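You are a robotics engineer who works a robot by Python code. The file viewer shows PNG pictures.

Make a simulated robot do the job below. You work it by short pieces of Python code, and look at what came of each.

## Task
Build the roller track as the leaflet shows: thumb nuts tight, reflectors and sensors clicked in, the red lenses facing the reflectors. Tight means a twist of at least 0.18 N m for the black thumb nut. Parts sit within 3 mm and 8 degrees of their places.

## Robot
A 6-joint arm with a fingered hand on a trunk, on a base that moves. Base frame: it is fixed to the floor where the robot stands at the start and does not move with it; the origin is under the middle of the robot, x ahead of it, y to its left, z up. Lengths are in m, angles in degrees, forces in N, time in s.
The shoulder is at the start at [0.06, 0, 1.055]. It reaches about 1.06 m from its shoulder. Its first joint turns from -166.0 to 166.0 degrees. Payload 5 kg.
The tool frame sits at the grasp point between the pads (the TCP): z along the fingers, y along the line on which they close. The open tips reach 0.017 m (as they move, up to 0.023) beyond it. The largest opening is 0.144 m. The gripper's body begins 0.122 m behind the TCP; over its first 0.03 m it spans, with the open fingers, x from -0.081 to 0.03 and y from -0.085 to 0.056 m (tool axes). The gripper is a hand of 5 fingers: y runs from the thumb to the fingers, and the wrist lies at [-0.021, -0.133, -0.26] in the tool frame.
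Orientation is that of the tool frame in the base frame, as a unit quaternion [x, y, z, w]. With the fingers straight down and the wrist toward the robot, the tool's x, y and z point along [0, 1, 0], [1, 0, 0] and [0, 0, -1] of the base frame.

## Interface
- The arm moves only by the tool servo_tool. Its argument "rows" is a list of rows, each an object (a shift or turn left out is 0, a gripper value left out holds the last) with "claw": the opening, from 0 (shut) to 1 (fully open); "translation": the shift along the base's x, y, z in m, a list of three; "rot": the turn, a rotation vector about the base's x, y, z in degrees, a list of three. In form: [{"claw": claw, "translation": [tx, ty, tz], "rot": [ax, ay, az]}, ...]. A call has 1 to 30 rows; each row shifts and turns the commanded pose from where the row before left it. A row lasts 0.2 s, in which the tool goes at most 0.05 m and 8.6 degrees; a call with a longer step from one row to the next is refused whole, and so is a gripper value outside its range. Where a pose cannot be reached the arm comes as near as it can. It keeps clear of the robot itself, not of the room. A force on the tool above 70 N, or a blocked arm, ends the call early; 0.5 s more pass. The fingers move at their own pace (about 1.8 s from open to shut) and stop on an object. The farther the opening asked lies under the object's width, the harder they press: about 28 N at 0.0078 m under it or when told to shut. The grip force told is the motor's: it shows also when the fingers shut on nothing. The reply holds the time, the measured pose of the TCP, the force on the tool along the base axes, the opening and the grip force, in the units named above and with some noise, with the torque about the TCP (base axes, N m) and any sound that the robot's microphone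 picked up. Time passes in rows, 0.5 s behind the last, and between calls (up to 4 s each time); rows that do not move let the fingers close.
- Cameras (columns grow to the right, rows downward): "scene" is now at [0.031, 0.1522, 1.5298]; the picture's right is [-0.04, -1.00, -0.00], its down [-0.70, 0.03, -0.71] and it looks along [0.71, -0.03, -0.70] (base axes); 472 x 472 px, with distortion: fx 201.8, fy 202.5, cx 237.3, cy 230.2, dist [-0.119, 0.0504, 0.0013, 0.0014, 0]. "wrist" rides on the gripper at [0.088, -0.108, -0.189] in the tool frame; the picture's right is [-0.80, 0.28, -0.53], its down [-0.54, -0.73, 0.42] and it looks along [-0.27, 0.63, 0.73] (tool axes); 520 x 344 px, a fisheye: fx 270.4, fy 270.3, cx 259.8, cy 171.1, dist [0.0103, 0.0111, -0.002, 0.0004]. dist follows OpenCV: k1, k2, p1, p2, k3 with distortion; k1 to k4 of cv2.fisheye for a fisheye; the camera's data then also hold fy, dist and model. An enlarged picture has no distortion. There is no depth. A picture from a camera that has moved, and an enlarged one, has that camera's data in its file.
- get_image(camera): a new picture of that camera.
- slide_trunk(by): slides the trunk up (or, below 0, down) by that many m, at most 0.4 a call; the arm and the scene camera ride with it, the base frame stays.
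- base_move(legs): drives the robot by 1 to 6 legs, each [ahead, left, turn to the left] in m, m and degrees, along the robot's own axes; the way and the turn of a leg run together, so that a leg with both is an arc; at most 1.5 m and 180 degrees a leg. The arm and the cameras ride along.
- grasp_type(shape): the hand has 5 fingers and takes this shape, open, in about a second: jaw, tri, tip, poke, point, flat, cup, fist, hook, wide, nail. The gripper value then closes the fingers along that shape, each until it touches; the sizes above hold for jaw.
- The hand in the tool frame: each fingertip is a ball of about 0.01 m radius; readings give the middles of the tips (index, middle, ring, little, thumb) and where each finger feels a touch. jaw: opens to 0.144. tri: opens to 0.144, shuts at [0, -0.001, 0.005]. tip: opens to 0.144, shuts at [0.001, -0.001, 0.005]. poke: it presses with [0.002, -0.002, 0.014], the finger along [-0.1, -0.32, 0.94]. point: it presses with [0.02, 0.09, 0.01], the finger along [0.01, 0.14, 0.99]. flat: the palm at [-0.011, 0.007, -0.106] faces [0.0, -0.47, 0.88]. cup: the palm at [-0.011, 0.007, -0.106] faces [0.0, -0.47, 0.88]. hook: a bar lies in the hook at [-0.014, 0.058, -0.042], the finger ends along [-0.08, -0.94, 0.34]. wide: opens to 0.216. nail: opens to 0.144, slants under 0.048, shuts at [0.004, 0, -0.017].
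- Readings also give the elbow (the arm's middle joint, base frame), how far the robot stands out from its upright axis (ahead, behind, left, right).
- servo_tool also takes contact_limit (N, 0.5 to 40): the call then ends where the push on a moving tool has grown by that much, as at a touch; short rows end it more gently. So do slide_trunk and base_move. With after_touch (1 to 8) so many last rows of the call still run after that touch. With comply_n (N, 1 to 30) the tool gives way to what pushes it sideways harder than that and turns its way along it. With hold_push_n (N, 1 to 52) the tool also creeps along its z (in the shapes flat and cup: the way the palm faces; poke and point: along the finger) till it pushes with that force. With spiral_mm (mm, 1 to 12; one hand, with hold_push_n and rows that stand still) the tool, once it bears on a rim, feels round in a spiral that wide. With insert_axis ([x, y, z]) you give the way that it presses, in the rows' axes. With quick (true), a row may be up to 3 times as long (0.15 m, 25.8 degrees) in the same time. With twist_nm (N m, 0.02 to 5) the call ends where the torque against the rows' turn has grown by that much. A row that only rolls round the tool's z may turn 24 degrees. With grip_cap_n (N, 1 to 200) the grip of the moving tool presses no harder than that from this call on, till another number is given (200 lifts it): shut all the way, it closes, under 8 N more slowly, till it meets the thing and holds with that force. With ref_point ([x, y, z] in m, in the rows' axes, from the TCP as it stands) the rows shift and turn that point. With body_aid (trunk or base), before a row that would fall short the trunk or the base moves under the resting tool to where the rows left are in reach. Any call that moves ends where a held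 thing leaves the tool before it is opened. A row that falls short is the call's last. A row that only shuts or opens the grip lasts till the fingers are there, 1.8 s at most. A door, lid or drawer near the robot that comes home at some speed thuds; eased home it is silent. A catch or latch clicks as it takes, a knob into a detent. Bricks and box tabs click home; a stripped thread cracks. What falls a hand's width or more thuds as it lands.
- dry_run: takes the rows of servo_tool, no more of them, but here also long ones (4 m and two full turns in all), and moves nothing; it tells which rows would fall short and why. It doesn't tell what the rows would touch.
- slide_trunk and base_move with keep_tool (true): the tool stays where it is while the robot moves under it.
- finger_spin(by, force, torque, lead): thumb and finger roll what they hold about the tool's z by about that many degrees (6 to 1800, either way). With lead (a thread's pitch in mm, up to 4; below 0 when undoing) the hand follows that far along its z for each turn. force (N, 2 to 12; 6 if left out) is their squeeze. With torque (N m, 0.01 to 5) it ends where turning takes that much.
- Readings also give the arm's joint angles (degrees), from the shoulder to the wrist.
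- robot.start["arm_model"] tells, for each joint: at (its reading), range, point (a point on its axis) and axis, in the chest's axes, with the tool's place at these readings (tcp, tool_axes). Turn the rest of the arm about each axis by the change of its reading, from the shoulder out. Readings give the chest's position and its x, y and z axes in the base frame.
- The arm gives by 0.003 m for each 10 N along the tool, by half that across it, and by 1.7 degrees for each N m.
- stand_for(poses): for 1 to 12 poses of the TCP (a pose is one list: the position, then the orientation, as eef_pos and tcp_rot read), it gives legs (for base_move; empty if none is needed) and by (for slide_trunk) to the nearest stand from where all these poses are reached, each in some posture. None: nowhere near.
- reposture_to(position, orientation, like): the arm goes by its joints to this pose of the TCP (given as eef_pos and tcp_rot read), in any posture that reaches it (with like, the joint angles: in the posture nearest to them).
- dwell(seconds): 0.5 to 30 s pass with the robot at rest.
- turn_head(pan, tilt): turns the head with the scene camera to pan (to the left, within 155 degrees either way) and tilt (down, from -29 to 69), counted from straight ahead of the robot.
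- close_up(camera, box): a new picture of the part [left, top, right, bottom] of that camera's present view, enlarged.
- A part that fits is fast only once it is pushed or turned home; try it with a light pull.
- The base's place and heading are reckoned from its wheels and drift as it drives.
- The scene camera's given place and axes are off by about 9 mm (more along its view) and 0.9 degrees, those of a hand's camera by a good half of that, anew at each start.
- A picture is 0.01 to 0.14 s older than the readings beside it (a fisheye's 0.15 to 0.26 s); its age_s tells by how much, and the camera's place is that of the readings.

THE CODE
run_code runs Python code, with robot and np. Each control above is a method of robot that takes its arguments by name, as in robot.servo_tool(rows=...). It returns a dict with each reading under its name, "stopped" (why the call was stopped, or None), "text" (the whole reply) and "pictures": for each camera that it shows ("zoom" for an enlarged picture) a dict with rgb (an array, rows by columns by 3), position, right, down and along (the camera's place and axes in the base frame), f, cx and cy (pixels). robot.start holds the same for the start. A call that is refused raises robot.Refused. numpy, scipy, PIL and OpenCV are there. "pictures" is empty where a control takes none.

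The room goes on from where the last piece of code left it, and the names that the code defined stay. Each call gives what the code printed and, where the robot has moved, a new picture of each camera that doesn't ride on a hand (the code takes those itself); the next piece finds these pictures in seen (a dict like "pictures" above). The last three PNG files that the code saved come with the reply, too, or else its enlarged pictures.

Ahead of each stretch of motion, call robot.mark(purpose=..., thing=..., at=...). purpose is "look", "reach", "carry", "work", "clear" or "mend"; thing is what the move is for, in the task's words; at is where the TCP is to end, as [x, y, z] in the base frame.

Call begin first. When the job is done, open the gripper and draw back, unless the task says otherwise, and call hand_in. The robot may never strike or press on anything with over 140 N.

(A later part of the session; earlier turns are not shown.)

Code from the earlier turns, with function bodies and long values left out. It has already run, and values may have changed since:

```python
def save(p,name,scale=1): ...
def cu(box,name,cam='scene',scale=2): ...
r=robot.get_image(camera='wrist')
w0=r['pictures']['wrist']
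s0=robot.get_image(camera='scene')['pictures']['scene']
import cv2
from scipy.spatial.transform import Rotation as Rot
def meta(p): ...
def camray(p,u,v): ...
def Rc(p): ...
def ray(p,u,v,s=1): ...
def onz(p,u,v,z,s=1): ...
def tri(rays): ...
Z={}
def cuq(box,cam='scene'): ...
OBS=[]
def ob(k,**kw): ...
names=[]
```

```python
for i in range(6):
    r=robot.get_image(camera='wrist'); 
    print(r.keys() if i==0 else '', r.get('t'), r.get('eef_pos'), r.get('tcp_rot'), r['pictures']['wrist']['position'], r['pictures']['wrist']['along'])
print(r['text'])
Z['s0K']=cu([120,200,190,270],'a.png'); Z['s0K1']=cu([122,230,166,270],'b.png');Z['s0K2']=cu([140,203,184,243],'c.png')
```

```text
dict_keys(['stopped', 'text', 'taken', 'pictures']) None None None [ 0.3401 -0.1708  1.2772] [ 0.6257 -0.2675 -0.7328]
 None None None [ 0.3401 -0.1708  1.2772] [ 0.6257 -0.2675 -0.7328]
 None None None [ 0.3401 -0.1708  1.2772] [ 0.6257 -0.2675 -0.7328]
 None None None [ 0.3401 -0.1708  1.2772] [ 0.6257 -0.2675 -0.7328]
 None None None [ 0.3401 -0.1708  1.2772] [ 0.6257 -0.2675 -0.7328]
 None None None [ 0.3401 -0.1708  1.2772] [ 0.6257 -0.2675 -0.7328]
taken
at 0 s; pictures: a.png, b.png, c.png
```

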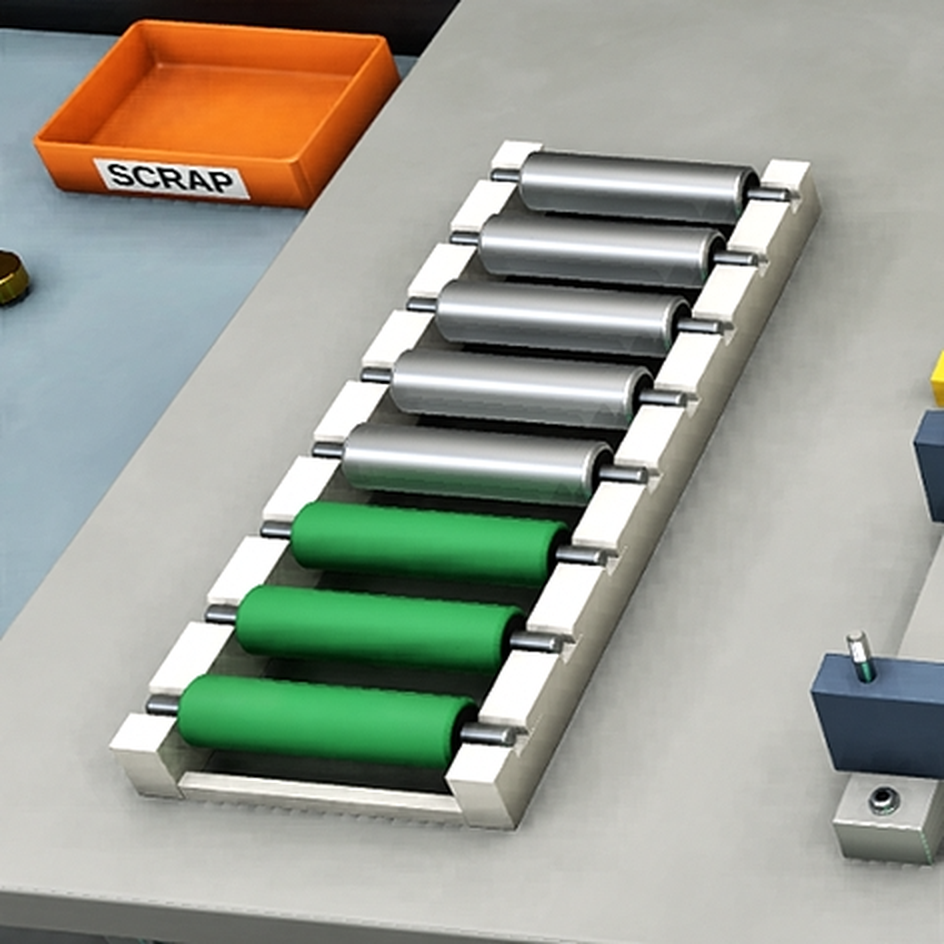

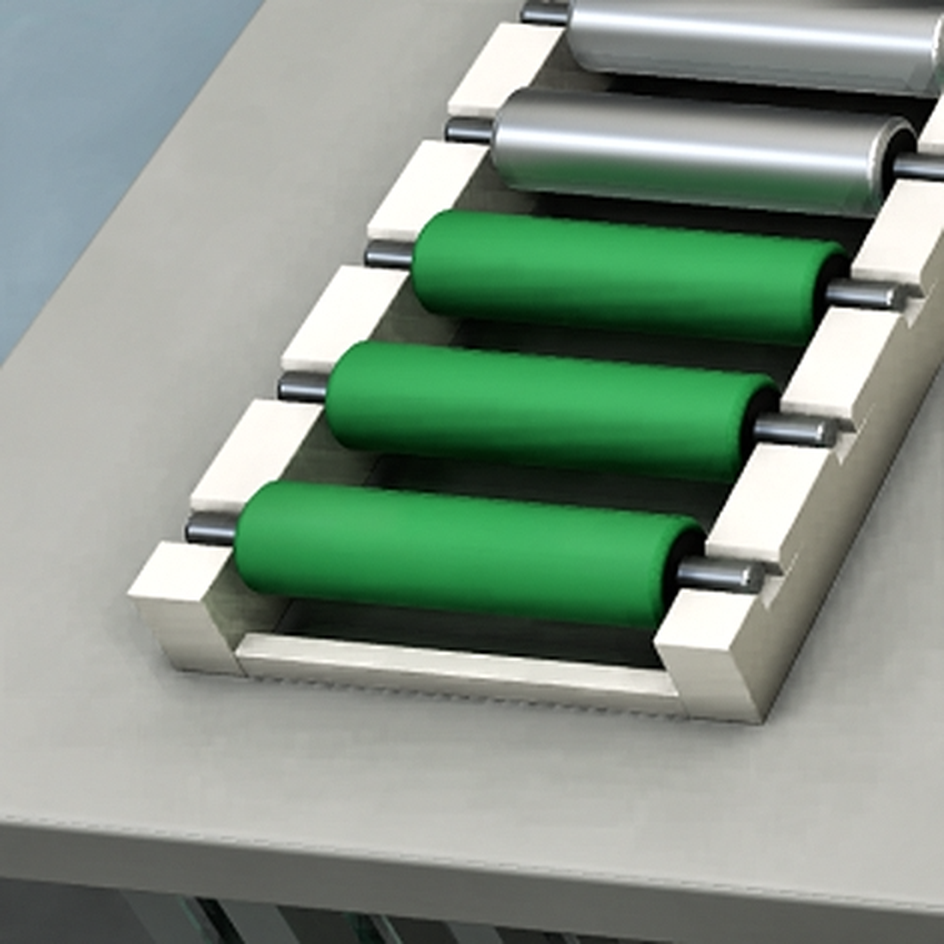

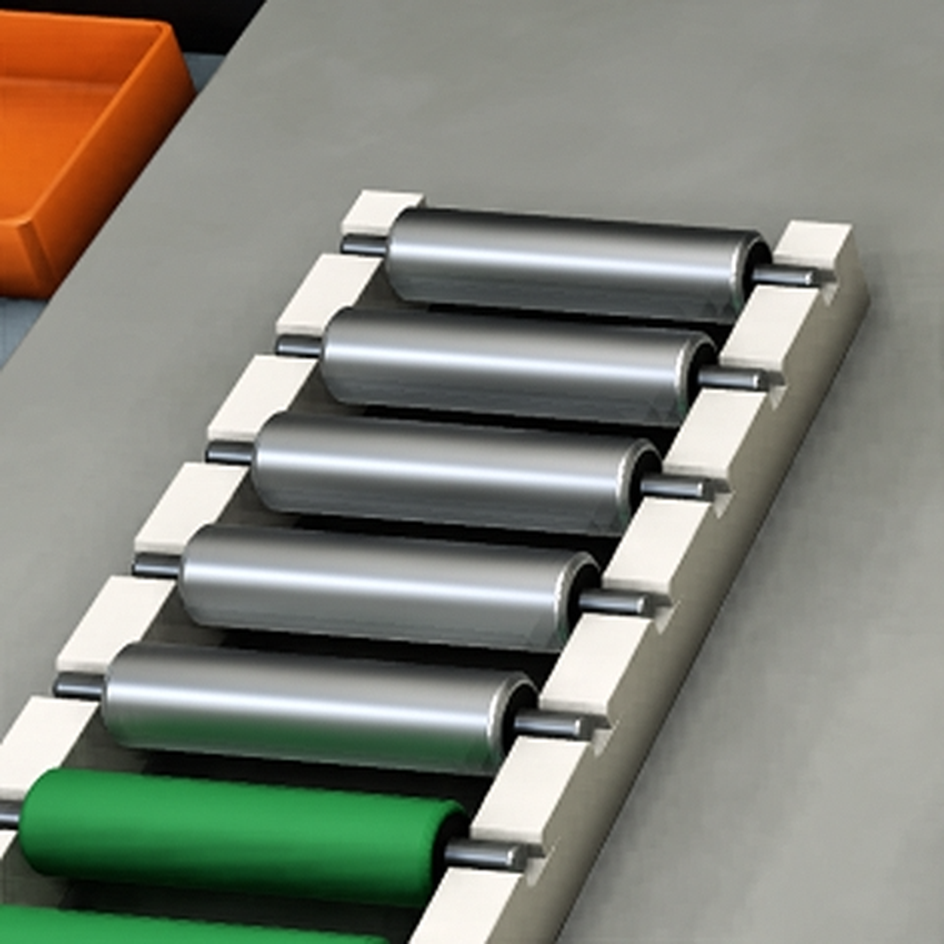

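```python
from scipy.optimize import least_squares
ob('s0K1',kFLo=(128,597),kFLi=(206,599),kFRi=(654,643),kFRo=(728,650),kFRob=(765,724))
ob('s0K2',kBLo=(363,190),kBRo=(853,224),kBRi=(792,221))
ob('s0K',kFLo=(110,748),kFRo=(495,783),kBLo=(505,141),kBRo=(811,162),studFL=(855,636),screwFL=(884,797))
ob('w0c',kBRo=(534,180),kBRi=(505,153))
GROUPS={'stud':['studBR','studFR','studBL','studFL'],'top':['cFRo','cFRi','cBRo','cBRi','cBLi','cBLo'],'sock':['sockBR','sockFR','sockBL','sockFL'],
 'rail':['r1holeR','r1holeL','r2holeF','r2holeN'],'nut':['nutA','nutB','nutC','nutD'],'screw':['screwFR','screwFL'],'tray':['trayFR','trayFL'],'red':['redTL','redTR'],
 'rack':['kFLo','kFLi','kFRi','kFRo','kBLo','kBRo','kBRi'],'table':['footR','kFRob']}
CAL={'s':np.zeros(6),'w':np.zeros(6)}
def camtype(p): return 'w' if p['rgb'].shape[1]==520 else 's'
def cpose(p,cal=None):
    c=(cal or CAL)[camtype(p)]; R=Rc(p)
    o=np.array(p['position'],float)+R@c[3:]; R2=R@Rot.from_rotvec(c[:3]).as_matrix()
    if 'adj' in p: 
        a=p['adj']; o=o+a[3:]; R2=Rot.from_rotvec(a[:3]).as_matrix()@R2
    return o,R2
def ray(p,u,v,s=2):
    u=(u+0.5)/s-0.5; v=(v+0.5)/s-0.5
    o,R=cpose(p); d=R@camray(p,u,v); return o,d/np.linalg.norm(d)
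def onz(p,u,v,z,s=2):
    o,d=ray(p,u,v,s); return o+d*(z-o[2])/d[2]
def proj(p,X,s=2):
    o,R=cpose(p); Xc=(np.atleast_2d(X)-o)@R
    K=np.array([[p['f'],0,p['cx']],[0,p.get('fy',p['f']),p['cy']],[0,0,1.]]); m=p.get('model')
    if m=='fisheye': uv=cv2.fisheye.projectPoints(Xc[None].astype(float),np.zeros(3),np.zeros(3),K,np.array(p['dist'],float))[0][0]
    elif m=='radial': uv=cv2.projectPoints(Xc.astype(float),np.zeros(3),np.zeros(3),K,np.array(p['dist'],float))[0][:,0]
    else: uv=np.c_[Xc[:,0]/Xc[:,2]*p['f']+p['cx'],Xc[:,1]/Xc[:,2]*p['f']+p['cy']]
    uv=(uv+0.5)*s-0.5
    return uv[0] if np.ndim(X)==1 else uv
P={}; EXTRA=[]
def stance(p): return (camtype(p),)+tuple(np.round(np.r_[p['position'],p['along']],4))
def BA(verbose=True,sig_px=1.5,ppos=0.0004,prot=0.0008):
    names=sorted(set(o[0] for o in OBS)); gi={n:g for g,l in GROUPS.items() for n in l}
    names=[n for n in names if n in gi or len(set(stance(Z[o[1]]) for o in OBS if o[0]==n))>1]
    obs=[o for o in OBS if o[0] in names]
    sts=sorted(set(stance(Z[o[1]]) for o in obs)); si={s:i for i,s in enumerate(sts)}
    ni={n:i for i,n in enumerate(names)}
    X0=[]
    for n in names:
        if n in P: X0.append(P[n]); continue
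        oo=[o for o in obs if o[0]==n]
        if len(set(stance(Z[o[1]]) for o in oo))>1: X0.append(tri([ray(Z[o[1]],o[2],o[3]) for o in oo])[0])
        else: X0.append(onz(Z[oo[0][1]],oo[0][2],oo[0][3],0.84))
    x0=np.r_[CAL['s'],CAL['w'],np.zeros(6*len(sts)),np.ravel(X0)]
    oi=np.array([ni[o[0]] for o in obs]); os_=np.array([si[stance(Z[o[1]])] for o in obs])
    xy=np.array([camray(Z[o[1]],(o[2]+.5)/2-.5,(o[3]+.5)/2-.5) for o in obs]); 
    dn=xy/np.linalg.norm(xy,axis=1)[:,None]
    ff=np.array([min(Z[o[1]]['f'],1700)*2 for o in obs])
    rep={stance(Z[o[1]]):Z[o[1]] for o in obs}
    R0=np.array([Rc(rep[s]) for s in sts]); O0=np.array([rep[s]['position'] for s in sts]); isw=np.array([s[0]=='w' for s in sts])
    ns=len(sts)
    def f(x,split=False):
        c=np.where(isw[:,None],x[6:12],x[:6]); a=x[12:12+6*ns].reshape(-1,6); X=x[12+6*ns:].reshape(-1,3)
        O=O0+np.einsum('nij,nj->ni',R0,c[:,3:])+a[:,3:]
        R=Rot.from_rotvec(a[:,:3]).as_matrix()@R0@Rot.from_rotvec(c[:,:3]).as_matrix()
        Xc=np.einsum('ni,nij->nj',X[oi]-O[os_],R[os_])
        e=(Xc[:,:2]/Xc[:,2:]-xy[:,:2])*ff[:,None]/sig_px*dn[:,2:]
        if split: return e*sig_px
        res=[e.ravel(),x[:3]/0.010,x[3:6]/np.array([.005,.005,.009]),x[6:9]/0.006,x[9:12]/np.array([.003,.003,.005]),(a[:,:3]/prot).ravel(),(a[:,3:]/ppos).ravel()]
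        for g,l in GROUPS.items():
            zz=np.array([X[ni[n],2] for n in l if n in ni])
            if len(zz)>1: res.append((zz-zz.mean())/0.0002)
        for fn in EXTRA: res.append(np.atleast_1d(fn(lambda n:X[ni[n]])))
        return np.concatenate(res)
    s=least_squares(f,x0,loss='soft_l1',f_scale=2.0,x_scale=0.001)
    x=s.x; CAL['s']=x[:6].copy(); CAL['w']=x[6:12].copy()
    for n in names: P[n]=x[12+6*ns:].reshape(-1,3)[ni[n]].copy()
    A=x[12:12+6*ns].reshape(-1,6)
    for k,p in Z.items():
        if stance(p) in si: p['adj']=A[si[stance(p)]].copy()
    C=np.linalg.pinv(s.jac.T@s.jac); sd=np.sqrt(np.diag(C))
    e=f(x,True)
    print('rms px',np.sqrt((e**2).mean()))
    for k in 'sw': print(k,np.degrees(CAL[k][:3]),CAL[k][3:]*1000)
    print('sd w',np.degrees(sd[6:9]),sd[9:12]*1000)
    for o,ee in zip(obs,e):
        if np.linalg.norm(ee)>3.5: print('  big',o,ee)
    if verbose:
        for n in names: print(n,P[n],np.round(sd[12+6*ns:].reshape(-1,3)[ni[n]]*1000,1))
        print('adj',np.c_[np.degrees(A[:,:3]),A[:,3:]*1000])
BA()
```

```text
rms px 0.5214416399902962
s [ 0.5775 -0.09   -0.37  ] [ 1.0264  0.1109 -2.4552]
w [-0.1336 -0.1173  0.1891] [-0.306  -0.297   0.4689]
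sd w [0.2271 0.2024 0.2488] [2.8055 2.7016 4.8368]
cBLi [0.6872 0.3564 0.8832] [8.4 8.2 8.3]
cBLo [0.7031 0.3549 0.8832] [8.6 8.2 8.3]
cBRi [ 0.6295 -0.0571  0.8832] [7.2 3.5 8.3]
cBRo [ 0.6457 -0.0594  0.8832] [7.4 3.5 8.3]
cFRi [ 0.5295 -0.0429  0.8832] [5.8 3.3 8.3]
cFRo [ 0.5136 -0.0402  0.8832] [5.6 3.2 8.3]
footR [ 0.4931 -0.0331  0.8226] [5.5 3.3 9.2]
kBLo [0.9132 0.571  0.8477] [12.2 12.1  9. ]
kBRi [0.8968 0.4533 0.8477] [11.7 10.2  9. ]
kBRo [0.8951 0.4367 0.8477] [11.7  9.9  9. ]
kFLi [0.5816 0.6007 0.8477] [ 7.4 12.   9. ]
kFLo [0.5829 0.6178 0.8477] [ 7.4 12.2  9. ]
kFRi [0.5668 0.5006 0.8477] [ 7.  10.3  9. ]
kFRo [0.5645 0.4842 0.8477] [ 6.9 10.   9. ]
kFRob [0.5636 0.4831 0.8226] [ 7.  10.   9.2]
nutA [ 0.6661 -0.1089  0.8347] [7.8 3.6 9.2]
nutB [0.8049 0.2021 0.8347] [10.1  6.4  9.2]
nutC [ 0.8789 -0.2871  0.8347] [11.3  5.3  9.2]
nutD [ 0.9372 -0.3081  0.8347] [12.3  5.7  9.2]
r1holeL [0.7776 0.3528 0.8346] [9.8 8.4 9.2]
r1holeR [ 0.7229 -0.0281  0.8346] [8.7 3.9 9.2]
r2holeF [ 0.8975 -0.3629  0.8346] [11.7  6.2  9.2]
r2holeN [ 0.5169 -0.3016  0.8346] [5.9 4.8 9.2]
redTL [ 0.7249 -0.1728  0.8743] [8.8 4.  8.7]
redTR [ 0.7121 -0.2638  0.8743] [8.6 4.7 8.7]
screwFL [0.558  0.354  0.8444] [6.7 8.  8.9]
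screwFR [ 0.5053 -0.018   0.8444] [5.6 3.3 8.9]
sockBL [0.7033 0.2388 0.8833] [8.5 6.5 8.3]
sockBR [0.6745 0.0317 0.8833] [7.9 4.1 8.3]
sockFL [0.5402 0.2622 0.8833] [6.2 6.5 8.3]
sockFR [0.511  0.0552 0.8833] [5.7 3.9 8.3]
studBL [0.6932 0.3392 0.9036] [8.4 7.9 8.1]
studBR [ 0.6403 -0.0417  0.9035] [7.3 3.5 8.1]
studFL [0.5777 0.3559 0.9035] [6.8 8.  8.1]
studFR [ 0.5242 -0.0249  0.9035] [5.7 3.3 8.1]
trayFL [ 0.6126 -0.1363  0.8285] [7.1 3.5 9.3]
trayFR [ 0.5954 -0.2669  0.8285] [7.  4.5 9.3]
trayscrew [ 0.6164 -0.1441  0.8317] [7.1 3.6 9.2]
adj [[-0.0013 -0.0033  0.002  -0.0042 -0.0064  0.0029]
 [ 0.0029  0.0021 -0.0028  0.0042  0.0064 -0.0029]]
at 0 s; pictures: none, as the robot has not moved
```

```python
def frame_axes():
    c=(P['studBL']+P['studBR']+P['studFL']+P['studFR'])/4
    u=(P['studBR']+P['studFR']-P['studBL']-P['studFL']); u[2]=0; u/=np.linalg.norm(u)  # to the right
    v=np.cross([0,0,1],u)  # to the back
    return c,u,v
c,fu,fv=frame_axes(); print(c,fu,fv,np.degrees(np.arctan2(fv[1],fv[0])))
zt=P['cFRo'][2]
def F(X): return np.array([(X-c)@fu,(X-c)@fv,X[2]-zt])*1000
print('slots front rail, back edge')
for k,pts in [('s0L',[(267,552),(305,558),(417,565),(457,570),(570,578),(610,584),(723,592),(762,596),(877,605)]),('s0R',[(22,534),(139,541),(178,547),(297,555),(339,561),(457,569),(497,574),(589,581),(621,586)])]:
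    for u,v in pts: print(k,np.round(F(onz(Z[k],u,v,zt)),1))
for n in ['sockBL','sockBR','sockFL','sockFR','studBL','studFR','cFRo','cBLo']: print(n,F(P[n]))
# rollers
zr=P['kFLo'][2]
kc=(P['kFLo']+P['kFRo']+P['kBLo']+P['kBRo'])/4; ka=P['kBLo']+P['kBRo']-P['kFLo']-P['kFRo']; ka/=np.linalg.norm(ka); kb=np.cross([0,0,1],ka)
print(kc,ka,np.degrees(np.arctan2(ka[1],ka[0])))
def K(X): return np.array([(X-kc)@ka,(X-kc)@kb,X[2]-zr])*1000
for k,pts in [('s0K1',[(188,528),(755,577),(280,386),(828,432),(367,252),(898,295),(447,128)]),('s0K2',[(55,685),(583,727),(135,564),(647,604),(207,451),(706,489),(278,344),(762,381),(342,243),(814,277)])]:
    for u,v in pts: print(k,np.round(K(onz(Z[k],u,v,zr-0.002)),1))
# diameter
for k,a,b in [('s0K1',(460,494),(452,607)),('s0K2',(320,657),(314,756))]:
    o,d1=ray(Z[k],*a);o,d2=ray(Z[k],*b); X=onz(Z[k],(a[0]+b[0])/2,(a[1]+b[1])/2,zr-0.002)
    n1=np.cross(d1,kb);n2=np.cross(d2,kb); print('dia',np.arccos(n1@n2/np.linalg.norm(n1)/np.linalg.norm(n2))*np.linalg.norm(np.cross(X-o,kb)))
# leaflet
Z['s0']=s0; Z['w0']=w0
ztab=P['footR'][2]
print('leaf BL',onz(Z['s0L'],745,70,ztab),'BR',onz(Z['s0T'],390,319,ztab))
print('leaf TR',tri([ray(s0,627,324),ray(w0,648,50)]))
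print('table corners',[onz(s0,u,v,ztab) for u,v in [(218,530),(702,577),(648,405),(315,386)]])
```

```text
[0.6089 0.1571 0.9035] [-0.1384 -0.9904  0.    ] [ 0.9904 -0.1384  0.    ] -7.957864685641728
slots front rail, back edge
s0L [-162.   -50.4    0. ]
s0L [-151.3  -51.3    0. ]
s0L [-120.6  -50.4    0. ]
s0L [-109.5  -50.9    0. ]
s0L [-78.8 -50.3   0. ]
s0L [-67.7 -51.2   0. ]
s0L [-37.1 -50.6   0. ]
s0L [-26.5 -50.8   0. ]
s0L [  4.4 -50.5   0. ]
s0R [ 15.6 -51.5   0. ]
s0R [ 46.6 -50.4   0. ]
s0R [ 57.  -51.3   0. ]
s0R [ 88.4 -50.6   0. ]
s0R [ 99.5 -51.3   0. ]
s0R [130.3 -50.6  -0. ]
s0R [140.8 -51.1   0. ]
s0R [164.7 -50.8   0. ]
s0R [173.  -51.5   0. ]
sockBL [-93.9063  82.206    0.0853]
sockBR [115.158   82.407    0.0855]
sockFL [-94.505  -82.5577   0.104 ]
sockFR [114.5194 -82.7888   0.0984]
studBL [-192.0298   58.3567   20.3638]
studFR [192.004  -58.6617  20.3065]
cFRo [208.6645 -66.9899   0.    ]
cBLo [-208.9226   65.9939    0.0057]
[0.7389 0.5274 0.8477] [ 0.99   -0.1411 -0.    ] -8.11307588983127
s0K1 [-146.3   65.6   -2. ]
s0K1 [-145.4  -63.9   -2. ]
s0K1 [-104.5   65.6   -2. ]
s0K1 [-103.6  -63.7   -2. ]
s0K1 [-62.3  65.6  -2. ]
s0K1 [-61.4 -63.7  -2. ]
s0K1 [-20.7  65.7  -2. ]
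s0K2 [-20.9  65.9  -2. ]
s0K2 [-20.2 -63.1  -2. ]
s0K2 [21.2 65.5 -2. ]
s0K2 [ 21.7 -63.4  -2. ]
s0K2 [62.8 65.8 -2. ]
s0K2 [ 63.3 -63.4  -2. ]
s0K2 [104.7  65.4  -2. ]
s0K2 [104.7 -63.6  -2. ]
s0K2 [146.4  65.7  -2. ]
s0K2 [146.9 -63.3  -2. ]
dia 0.024536193956684785
dia 0.023315356171006548
leaf BL [0.8465 0.2043 0.8226] BR [ 0.7896 -0.233   0.8226]
leaf TR (array([ 0.9384, -0.2497,  1.1028]), [np.float64(0.0014783443216286295), np.float64(0.0014783443216288441)])
table corners [array([0.5558, 0.7064, 0.8226]), array([ 0.4127, -0.3197,  0.8226]), array([ 0.987 , -0.4044,  0.8226]), array([1.1172, 0.628 , 0.8226])]
at 0 s; pictures: none, as the robot has not moved
```

```python
AM=robot.start['arm_model']; q0=np.array(AM['at']); AX=np.array(AM['axis']); PT=np.array(AM['point']); RNG=np.array(AM['range'])
JI=[0,1,3,4,5,6]
T0=np.eye(4); M=np.array(AM['tool_axes']).T; U,S,Vt=np.linalg.svd(M); T0[:3,:3]=U@Vt; T0[:3,3]=AM['tcp']
def rotm(a,t):
    a=a/np.linalg.norm(a); Kx=np.array([[0,-a[2],a[1]],[a[2],0,-a[0]],[-a[1],a[0],0]]); return np.eye(3)+np.sin(t)*Kx+(1-np.cos(t))*Kx@Kx
def fk(q,full=False):
    T=np.eye(4); ax=[];pt=[]
    for j in JI:
        ax.append(T[:3,:3]@AX[j]); pt.append(T[:3,:3]@PT[j]+T[:3,3])
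        R=rotm(AX[j],np.radians(q[j]-q0[j])); A=np.eye(4);A[:3,:3]=R;A[:3,3]=PT[j]-R@PT[j]; T=T@A
    T=T@T0
    return (T,np.array(ax),np.array(pt)) if full else T
def ik(p,R,q,it=60):
    q=np.array(q,float)
    for i in range(it):
        T,ax,pt=fk(q,True)
        e=np.r_[p-T[:3,3],0.3*Rot.from_matrix(R@T[:3,:3].T).as_rotvec()]
        if np.linalg.norm(e)<2e-5: break
        J=np.r_[np.cross(ax,T[:3,3]-pt).T,0.3*ax.T]
        dq=J.T@np.linalg.solve(J@J.T+1e-4*np.eye(6),e); m=np.abs(dq).max()
        if m>0.3: dq*=0.3/m
        q[JI]+=np.degrees(dq); q=np.clip(q,RNG[:,0],RNG[:,1])
    return q,np.linalg.norm(e),np.linalg.svd(J if i>0 else np.eye(6))[1][-1]
RD=np.array([[0,1,0],[1,0,0],[0,0,-1.]]).T
def Rz(a): return rotm(np.array([0,0,1.]),np.radians(a))
def RT(yaw,pitch=0,roll=0):
    # pitch: about tool x ; roll: about tool y
    return Rz(yaw)@RD@rotm(np.array([1.,0,0]),np.radians(pitch))@rotm(np.array([0,1.,0]),np.radians(roll))
def path_ik(poses,base=(0,0,0),hz=1.055,q=q0,n=12):
    Rb=Rz(base[2]); ob_=np.array([base[0],base[1],hz]); out=[]
    T=fk(q); p0=T[:3,3];R0=T[:3,:3]
    for p,R in poses:
        p1=Rb.T@(np.array(p)-ob_);R1=Rb.T@R; rv=Rot.from_matrix(R1@R0.T).as_rotvec(); worst=0; smin=9
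        for t in np.linspace(0,1,n+1)[1:]:
            q,e,s=ik(p0+(p1-p0)*t,Rot.from_rotvec(rv*t).as_matrix()@R0,q); worst=max(worst,e); smin=min(smin,s)
        out.append((q.copy(),e,worst,smin)); p0,R0=p1,R1
    return out
def W(u,v,z): return np.array([c[0],c[1],0])+u*fu+v*fv+np.array([0,0,z])
# map: yaw range vs radius and height
for dz in [-0.2,-0.1,0.0]:
  print('dz',dz)
  for rad in [0.3,0.4,0.5,0.6,0.7,0.8,0.85,0.9]:
    p=np.array([0.06+rad,0,dz]); o=path_ik([(p+[0,0,1.055],RT(0))])[0]; s=''
    if o[1]>1e-3: print(rad,'no'); continue
    lim=[]
    for sg in (1,-1):
        q=o[0]; a=0
        while abs(a)<200:
            q2,e,sm=ik(p,RT(a+sg*5),q)
            if e>1e-3 or np.abs(q2-q).max()>30: break
            q=q2;a+=sg*5
        lim.append((a,np.round(q)))
    print(rad,np.round(o[0]),lim)
```

```text
dz -0.2
0.3 no
0.4 no
0.5 [  3.   6.   0. 134.  31.   4. -36.] [(0, array([  3.,   6.,   0., 134.,  31.,   4., -36.])), (0, array([  3.,   6.,   0., 134.,  31.,   4., -36.]))]
0.6 [  3.  19.   0. 116.   9.   9. -16.] [(120, array([   9.,   52.,    0.,   62.,   -8.,  112., -171.])), (0, array([  3.,  19.,   0., 116.,   9.,   9., -16.]))]
0.7 [  2.  32.   0.  96.   1.  18. -11.] [(105, array([   9.,   78.,    0.,   14.,  -12.,  128., -157.])), (-120, array([-10.,  71.,   0.,  27., -78., 134.,  78.]))]
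0.8 [  2.  47.   0.  70.  -5.  30. -11.] [(60, array([  10.,   74.,    0.,   22.,   11.,   87., -102.])), (-80, array([-10.,  79.,   0.,  12., -71., 108.,  56.]))]
0.85 [  2.  57.   0.  53.  -8.  39. -13.] [(35, array([  7.,  71.,   0.,  27.,  11.,  66., -71.])), (-55, array([ -7.,  74.,   0.,  22., -58.,  82.,  47.]))]
0.9 no
dz -0.1
0.3 no
0.4 [  5. -23.   0. 145.   1.  25. -17.] [(115, array([  13.,   13.,    0.,  108.,   -4.,  102., -169.])), (-200, array([  3.,  19.,   0.,  99., -31., 120., 154.]))]
0.5 [  3.  -5.   0. 129.   0.  22. -14.] [(115, array([  11.,   27.,    0.,   87.,   -6.,  108., -167.])), (-200, array([  2.,  35.,   0.,  75., -38., 133., 148.]))]
0.6 [  3.  10.   0. 112.  -2.  25. -12.] [(115, array([   9.,   45.,    0.,   59.,  -11.,  121., -168.])), (-160, array([ -5.,  54.,   0.,  44., -84., 164.,  89.]))]
0.7 [  2.  24.   0.  92.  -5.  31. -12.] [(95, array([  10.,   64.,    0.,   26.,   -6.,  123., -145.])), (-115, array([-10.,  67.,   0.,  21., -91., 147.,  59.]))]
0.8 [  2.  41.   0.  65.  -9.  42. -14.] [(55, array([  9.,  72.,   0.,  12.,   4.,  96., -94.])), (-70, array([ -9.,  63.,   0.,  27., -67., 100.,  51.]))]
0.85 [  2.  53.   0.  46. -12.  52. -16.] [(30, array([  7.,  69.,   0.,  17.,   2.,  77., -63.])), (-45, array([ -6.,  64.,   0.,  26., -53.,  80.,  34.]))]
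0.9 no
dz 0.0
0.3 [  7. -50.   0. 145.  -9.  56. -25.] [(110, array([  18.,   -9.,    0.,  118.,  -11.,  117., -171.])), (-200, array([  3.,  -1.,   0., 110., -41., 136., 145.]))]
0.4 [  5. -29.   0. 134.  -7.  44. -19.] [(115, array([  13.,    8.,    0.,  100.,  -12.,  119., -172.])), (-200, array([  3.,  15.,   0.,  91., -44., 142., 142.]))]
0.5 [  3. -12.   0. 120.  -7.  40. -16.] [(115, array([  11.,   24.,    0.,   79.,  -14.,  125., -170.])), (-165, array([ -5.,  31.,   0.,  68., -79., 162.,  96.]))]
0.6 [  3.   4.   0. 104.  -8.  41. -15.] [(110, array([  10.,   42.,    0.,   51.,  -17.,  134., -166.])), (-130, array([-10.,  43.,   0.,  49., -92., 156.,  67.]))]
0.7 [  2.  20.   0.  83. -10.  46. -15.] [(85, array([  11.,   63.,    0.,   13.,  -10.,  132., -134.])), (-100, array([-11.,  55.,   0.,  27., -89., 139.,  49.]))]
0.8 [  2.  40.   0.  54. -14.  58. -18.] [(40, array([  8.,  58.,   0.,  22.,   2.,  89., -76.])), (-60, array([ -8.,  64.,   0.,  12., -68., 108.,  30.]))]
0.85 [  2.  57.   0.  25. -19.  72. -22.] [(10, array([  4.,  64.,   0.,  12., -14.,  81., -37.])), (-25, array([ -3.,  60.,   0.,  18., -41.,  81.,   6.]))]
0.9 no
at 0 s; pictures: none, as the robot has not moved
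```

```python
def evalstand(us,vs,hz,py):
    sh=W(us,vs,0); base=(sh[0]-0.06,sh[1],0)
    poses=[];nm=[]
    for i,s in [(0,2),(2,7),(3,0),(7,6)]:
        pr=kc+ka*(-0.146+0.0418*i); pr[2]=0.855
        pl=W(-0.1567+0.0418*s,0,0.885)
        poses+=[(pr+[0,0,0.08],RT(-8)),(pr,RT(-8)),(pr+[0,0,0.09],RT(-8)),(pl+[0,0,0.05],RT(py)),(pl,RT(py))]; nm+=['','r%d'%i,'','','s%d'%s]
    poses+=[(np.array([0.718,-0.218,0.95]),RT(-8)),(np.array([0.718,-0.218,0.865]),RT(-8)),(W(0.169,0,0.95),RT(py)),(W(0.169,0,0.9),RT(py)),(W(0,0.14,0.83),RT(-8)),(np.array([0.707,-0.332,0.83]),RT(-98)),(W(0,-0.058,0.89),RT(-8)),(P['nutC'],RT(-8)),(P['nutD'],RT(-8))]
    nm+=['','stop','','stopP','rail1','rail2','railF','nutC','nutD']
    o=path_ik(poses,base,hz)
    print(us,vs,hz,py,np.round(base,3))
    for n,(q,e,w,s) in zip(nm,o): print('  ',n,np.round(q),'err %.4f worst %.4f smin %.3f'%(e,w,s)) if (n or w>1e-3) else None
evalstand(0.1,-0.43,0.93,82); evalstand(0.1,-0.43,0.93,-98); evalstand(0.0,-0.45,0.93,82)
```

```text
0.1 -0.43 0.93 82 [0.109 0.118 0.   ]
   r0 [-56.  15.   0. 101. -59.  63.  69.] err 0.0000 worst 0.0000 smin 0.106
   s2 [   3.    4.    0.  111.   18.   80. -124.] err 0.0000 worst 0.0000 smin 0.127
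   r2 [-48.  22.   0.  92. -56.  60.  62.] err 0.0000 worst 0.0000 smin 0.098
   s7 [  29.    9.    0.  105.    4.   99. -151.] err 0.0000 worst 0.0000 smin 0.121
   r3 [-45.  26.   0.  86. -54.  59.  57.] err 0.0000 worst 0.0000 smin 0.093
   s0 [  -7.    6.    0.  108.   21.   73. -114.] err 0.0000 worst 0.0000 smin 0.124
   r7 [-34.  47.   0.  52. -47.  65.  36.] err 0.0000 worst 0.0000 smin 0.048
   s6 [  24.    7.    0.  108.    7.   96. -146.] err 0.0000 worst 0.0000 smin 0.124
   stop [ 39.  18.   0.  96.  20.  43. -63.] err 0.0000 worst 0.0000 smin 0.086
   stopP [  32.   10.    0.  102.    0.  105. -154.] err 0.0000 worst 0.0000 smin 0.116
   rail1 [ -2.   6.   0. 116. -23.  25.  17.] err 0.0000 worst 0.0000 smin 0.048
   rail2 [ 30.  33.   0.  79. -59.  70.  67.] err 0.0000 worst 0.0000 smin 0.053
   railF [-10. -31.   0. 141. -30.  42.  19.] err 0.0000 worst 0.0000 smin 0.060
   nutC [ 35.  49.   0.  51.   7.  56. -52.] err 0.0000 worst 0.0000 smin 0.054
   nutD [ 34.  68.   0.  19.  -2.  70. -49.] err 0.0143 worst 0.0143 smin 0.006
0.1 -0.43 0.93 -98 [0.109 0.118 0.   ]
   r0 [-56.  15.   0. 101. -59.  63.  69.] err 0.0000 worst 0.0000 smin 0.106
   s2 [-29.  13.   0. 100. -65. 112.  96.] err 0.0000 worst 0.0000 smin 0.101
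   r2 [-48.  22.   0.  92. -56.  60.  62.] err 0.0000 worst 0.0000 smin 0.098
   s7 [ -5.  -1.   0. 116. -65.  93.  88.] err 0.0000 worst 0.0000 smin 0.124
   r3 [-45.  26.   0.  86. -54.  59.  57.] err 0.0000 worst 0.0000 smin 0.093
   s0 [-36.  21.   0.  88. -67. 120.  96.] err 0.0000 worst 0.0000 smin 0.083
   r7 [-34.  47.   0.  52. -47.  65.  36.] err 0.0000 worst 0.0000 smin 0.048
   s6 [-11.   1.   0. 114. -65.  97.  90.] err 0.0000 worst 0.0000 smin 0.122
   stop [ 39.  18.   0.  96.  20.  43. -63.] err 0.0000 worst 0.0000 smin 0.086
   stopP [ -1.  -3.   0. 116. -65.  92.  84.] err 0.0000 worst 0.0000 smin 0.124
   rail1 [ -2.   6.   0. 116. -23.  25.  17.] err 0.0000 worst 0.0000 smin 0.051
   rail2 [ 30.  33.   0.  79. -59.  70.  67.] err 0.0000 worst 0.0000 smin 0.053
   railF [-10. -31.   0. 141. -30.  42.  19.] err 0.0000 worst 0.0000 smin 0.060
   nutC [ 35.  49.   0.  51.   7.  56. -52.] err 0.0000 worst 0.0000 smin 0.054
   nutD [ 34.  68.   0.  19.  -2.  70. -49.] err 0.0143 worst 0.0143 smin 0.006
0.0 -0.45 0.93 82 [0.103 0.219 0.   ]
   r0 [-48.   4.   0. 115. -57.  55.  68.] err 0.0000 worst 0.0000 smin 0.102
   s2 [  15.    7.    0.  107.   12.   90. -137.] err 0.0000 worst 0.0000 smin 0.124
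   r2 [-40.  12.   0. 106. -54.  51.  60.] err 0.0000 worst 0.0000 smin 0.095
   s7 [  38.   18.    0.   93.   -4.  109. -161.] err 0.0000 worst 0.0000 smin 0.106
   r3 [-36.  16.   0. 100. -51.  49.  55.] err 0.0000 worst 0.0000 smin 0.092
   s0 [   5.    7.    0.  107.   16.   82. -126.] err 0.0000 worst 0.0000 smin 0.125
   r7 [-26.  37.   0.  68. -42.  54.  34.] err 0.0000 worst 0.0000 smin 0.073
   s6 [  34.   15.    0.   97.   -0.  105. -156.] err 0.0000 worst 0.0000 smin 0.112
   stop [ 46.  29.   0.  79.  18.  53. -70.] err 0.0000 worst 0.0000 smin 0.088
   stopP [  41.   20.    0.   88.   -7.  115. -165.] err 0.0000 worst 0.0000 smin 0.097
   rail1 [ 11.   8.   0. 114.  -2.  24. -12.] err 0.0000 worst 0.0000 smin 0.050
   rail2 [ 38.  45.   0.  60. -57.  72.  55.] err 0.0000 worst 0.0000 smin 0.050
   railF [ 13. -29.   0. 140.  -4.  38. -18.] err 0.0000 worst 0.0000 smin 0.053
   nutC [ 41.  76.   0.   5.  -3.  81. -58.] err 0.0210 worst 0.0210 smin 0.018
   nutD [ 40.  77.   0.   5.  -2.  76. -53.] err 0.0698 worst 0.0698 smin 0.018
at 0 s; pictures: none, as the robot has not moved
```

```python
ST={'r':robot.start}
def show(r,keys=('t','eef_pos','tcp_rot','contact_force','torque','grip_width','grasp_force')):
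    ST['r']=r
    print(' | '.join('%s %s'%(k,r.get(k)) for k in keys), '| STOP '+str(r['stopped']) if r['stopped'] else '')
    return r
r0=kc+ka*(-0.146)
robot.mark(purpose='reach',thing='green roller',at=[float(r0[0]),float(r0[1]),0.86])
r=robot.grasp_type(shape='tri'); print(r['text'])
r=robot.base_move(legs=[[0.105,0.135,0]]); print(r['text']); ST['r']=r
Z['s1']=robot.get_image(camera='scene')['pictures']['scene']; Z['w1']=robot.get_image(camera='wrist')['pictures']['wrist']
save(Z['w1'],'a.png',2)
```

```text
t: 0.9
eef_pos: [0.4481, -0.2575, 1.0883]
tcp_rot: [0.708, 0.706, 0.0, 0.001]
contact_force: [-0.5, -0.7, 0.3]
torque: [-0.01, -0.01, 0.04]
grip_width: 0.1439
grasp_force: 0.0
shape: tri
fingertips: [[0.0132, 0.0813, 0.0052], [-0.0122, 0.0826, 0.0065], [-0.0374, -0.0101, -0.076], [-0.0523, -0.013, -0.0792], [-0.0004, -0.0837, 0.0033]]
joint angles: [47.6, -11.3, 0.0, 115.3, 16.2, 63.1, -79.2]
elbow: [0.0373, 0.0212, 1.4106]
trunk travel left (down, up): [-0.464, 0.126]
robot x, y, heading: [-0.0011, 0.0022, -0.1]
stands out: [0.556, 0.319, 0.319, 0.346]
chest position: [0.0001, 0.0001, 1.0549]
chest axes: [[1.0, 0.0, -0.0002], [0.0, 1.0, 0.0002], [0.0002, -0.0002, 1.0]]
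head pan, tilt: [-2.1, 44.7]
t: 2.4
eef_pos: [0.553, -0.1221, 1.0871]
tcp_rot: [0.705, 0.709, 0.0, -0.001]
contact_force: [-0.3, 0.3, -0.1]
torque: [0.03, -0.05, 0.02]
grip_width: 0.1427
grasp_force: 0.1
shape: tri
fingertips: [[0.012, 0.0818, 0.0055], [-0.0122, 0.0826, 0.0065], [-0.0348, -0.0107, -0.0777], [-0.0522, -0.0122, -0.0868], [-0.0004, -0.0837, 0.0033]]
joint angles: [47.5, -11.1, 0.0, 115.2, 16.1, 63.1, -79.2]
elbow: [0.1441, 0.1572, 1.4101]
trunk travel left (down, up): [-0.464, 0.126]
robot x, y, heading: [0.1076, 0.1346, 0.1]
stands out: [0.555, 0.319, 0.319, 0.347]
chest position: [0.1045, 0.1325, 1.0545]
chest axes: [[1.0, 0.0034, 0.0001], [-0.0034, 1.0, 0.0007], [-0.0001, -0.0007, 1.0]]
head pan, tilt: [-2.1, 44.7]
at 2 s; pictures: scene, a.png
```

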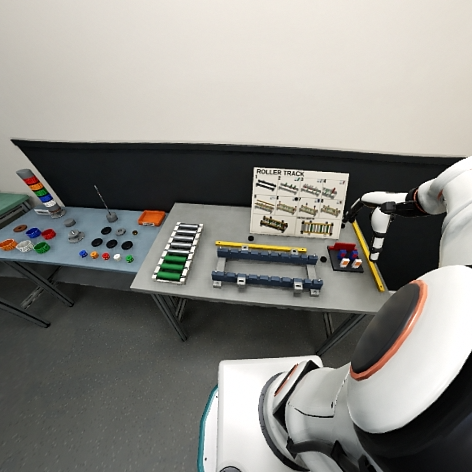

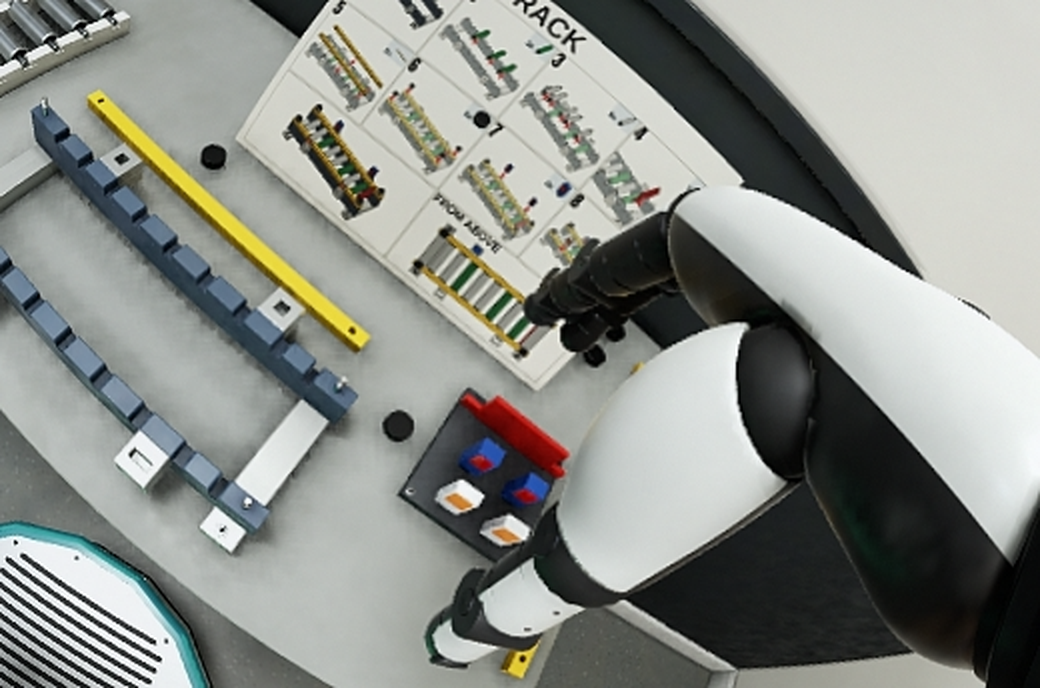

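```python
import time
Z['w1a']=cu([50,170,190,290],'a.png','wrist'); Z['w1b']=cu([190,185,290,285],'b.png','wrist'); Z['w1c']=cu([0,30,125,140],'c.png','wrist')
Z['w1d']=cuq([110,130,200,220],'wrist')
print(meta(Z['w1']))
```

```text
{'position': array([ 0.446 , -0.0366,  1.2765]), 'right': array([ 0.2871, -0.7954,  0.5337]), 'down': array([-0.7257, -0.5444, -0.4209]), 'along': array([ 0.6253, -0.2664, -0.7335]), 'f': 270.4, 'cx': 259.8, 'cy': 171.1, 'fy': 270.3, 'dist': array([ 0.0103,  0.0111, -0.002 ,  0.0004]), 'model': 'fisheye', 'age_s': 0.208}
at 2 s; pictures: a.png, b.png, c.png
```

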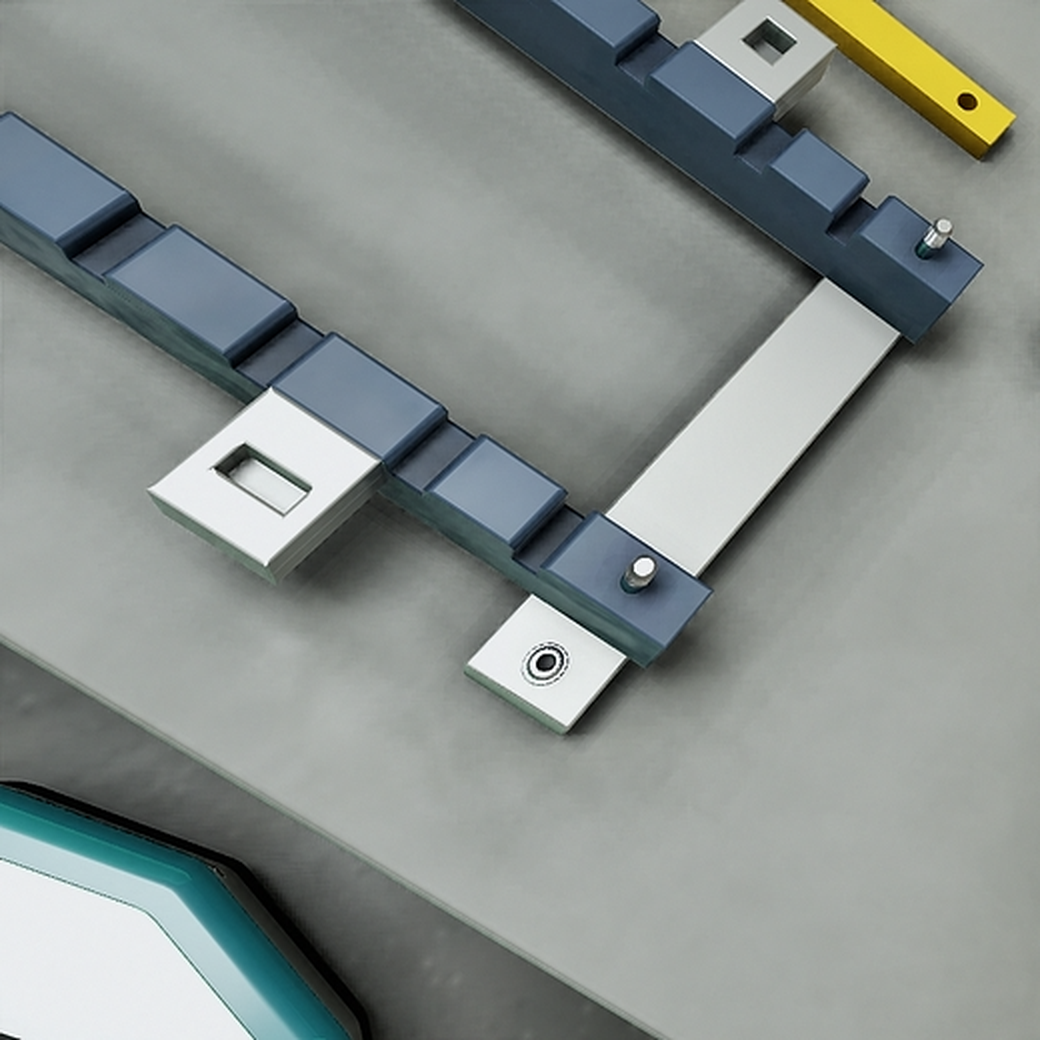

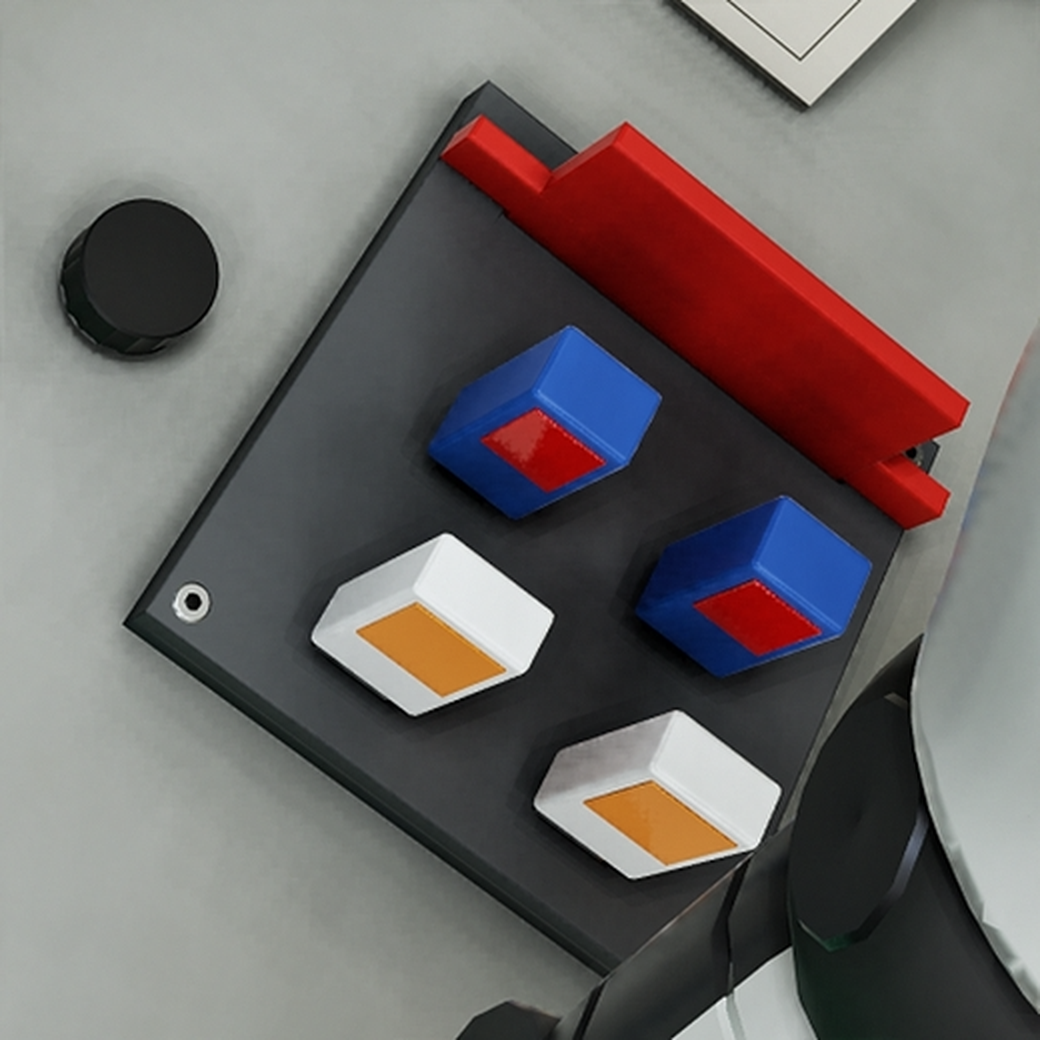

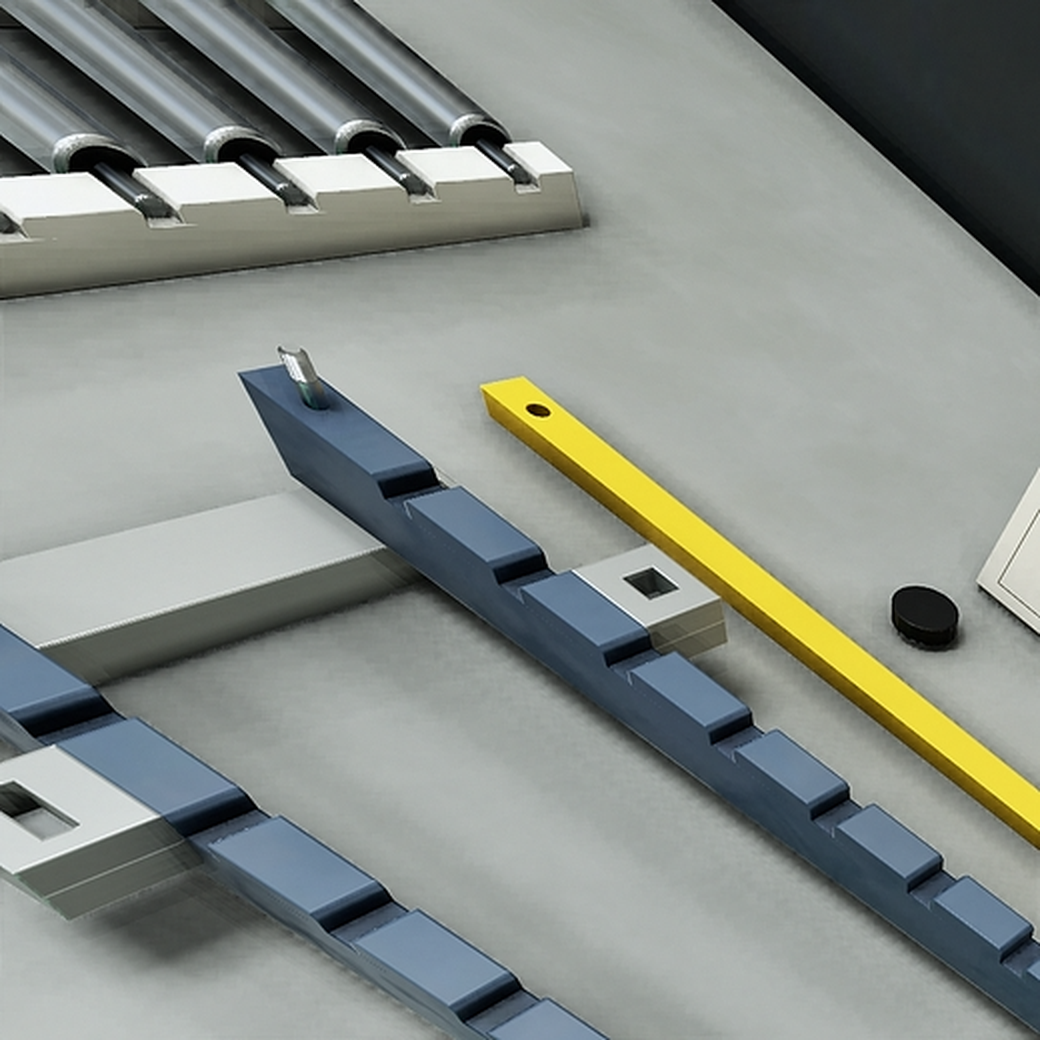

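```python
ob('w1a',studBR=(944,227),studFR=(644,567),screwFR=(547,662),r1holeR=(967,101),sockBR=(770,42),sockFR=(262,479),cFRo=(664,647),cFRi=(713,592),cBRo=(984,264),cBRi=(950,302),footR=(565,736))
ob('w1b',nutA=(151,269),trayscrew=(193,600),trayFL=(132,615),redTL=(626,122),redTR=(970,403))
ob('w1c',studBL=(289,350),r1holeL=(538,410),sockBL=(650,582),nutB=(924,611),cBLi=(238,373),kBRo=(573,172),kBRi=(539,141))
def boxaround(p,X,m=6):
    uv=proj(p,np.array(X),1); lo=uv.min(0)-m; hi=uv.max(0)+m; return [int(lo[0]),int(lo[1]),int(np.ceil(hi[0])),int(np.ceil(hi[1]))]
Z['s1L']=cu(boxaround(Z['s1'],[P[n] for n in ['screwFL','nutB','r1holeL','sockFL']]),'a.png')
Z['s1R']=cu(boxaround(Z['s1'],[P[n] for n in ['footR','nutA','r1holeR','sockFR','trayscrew']]),'b.png')
Z['s1K']=cu(boxaround(Z['s1'],[P[n] for n in ['kFLo','kFRob','kBLo','kBRo']],4),'c.png')
```

```text
at 2 s; pictures: a.png, b.png, c.png
```

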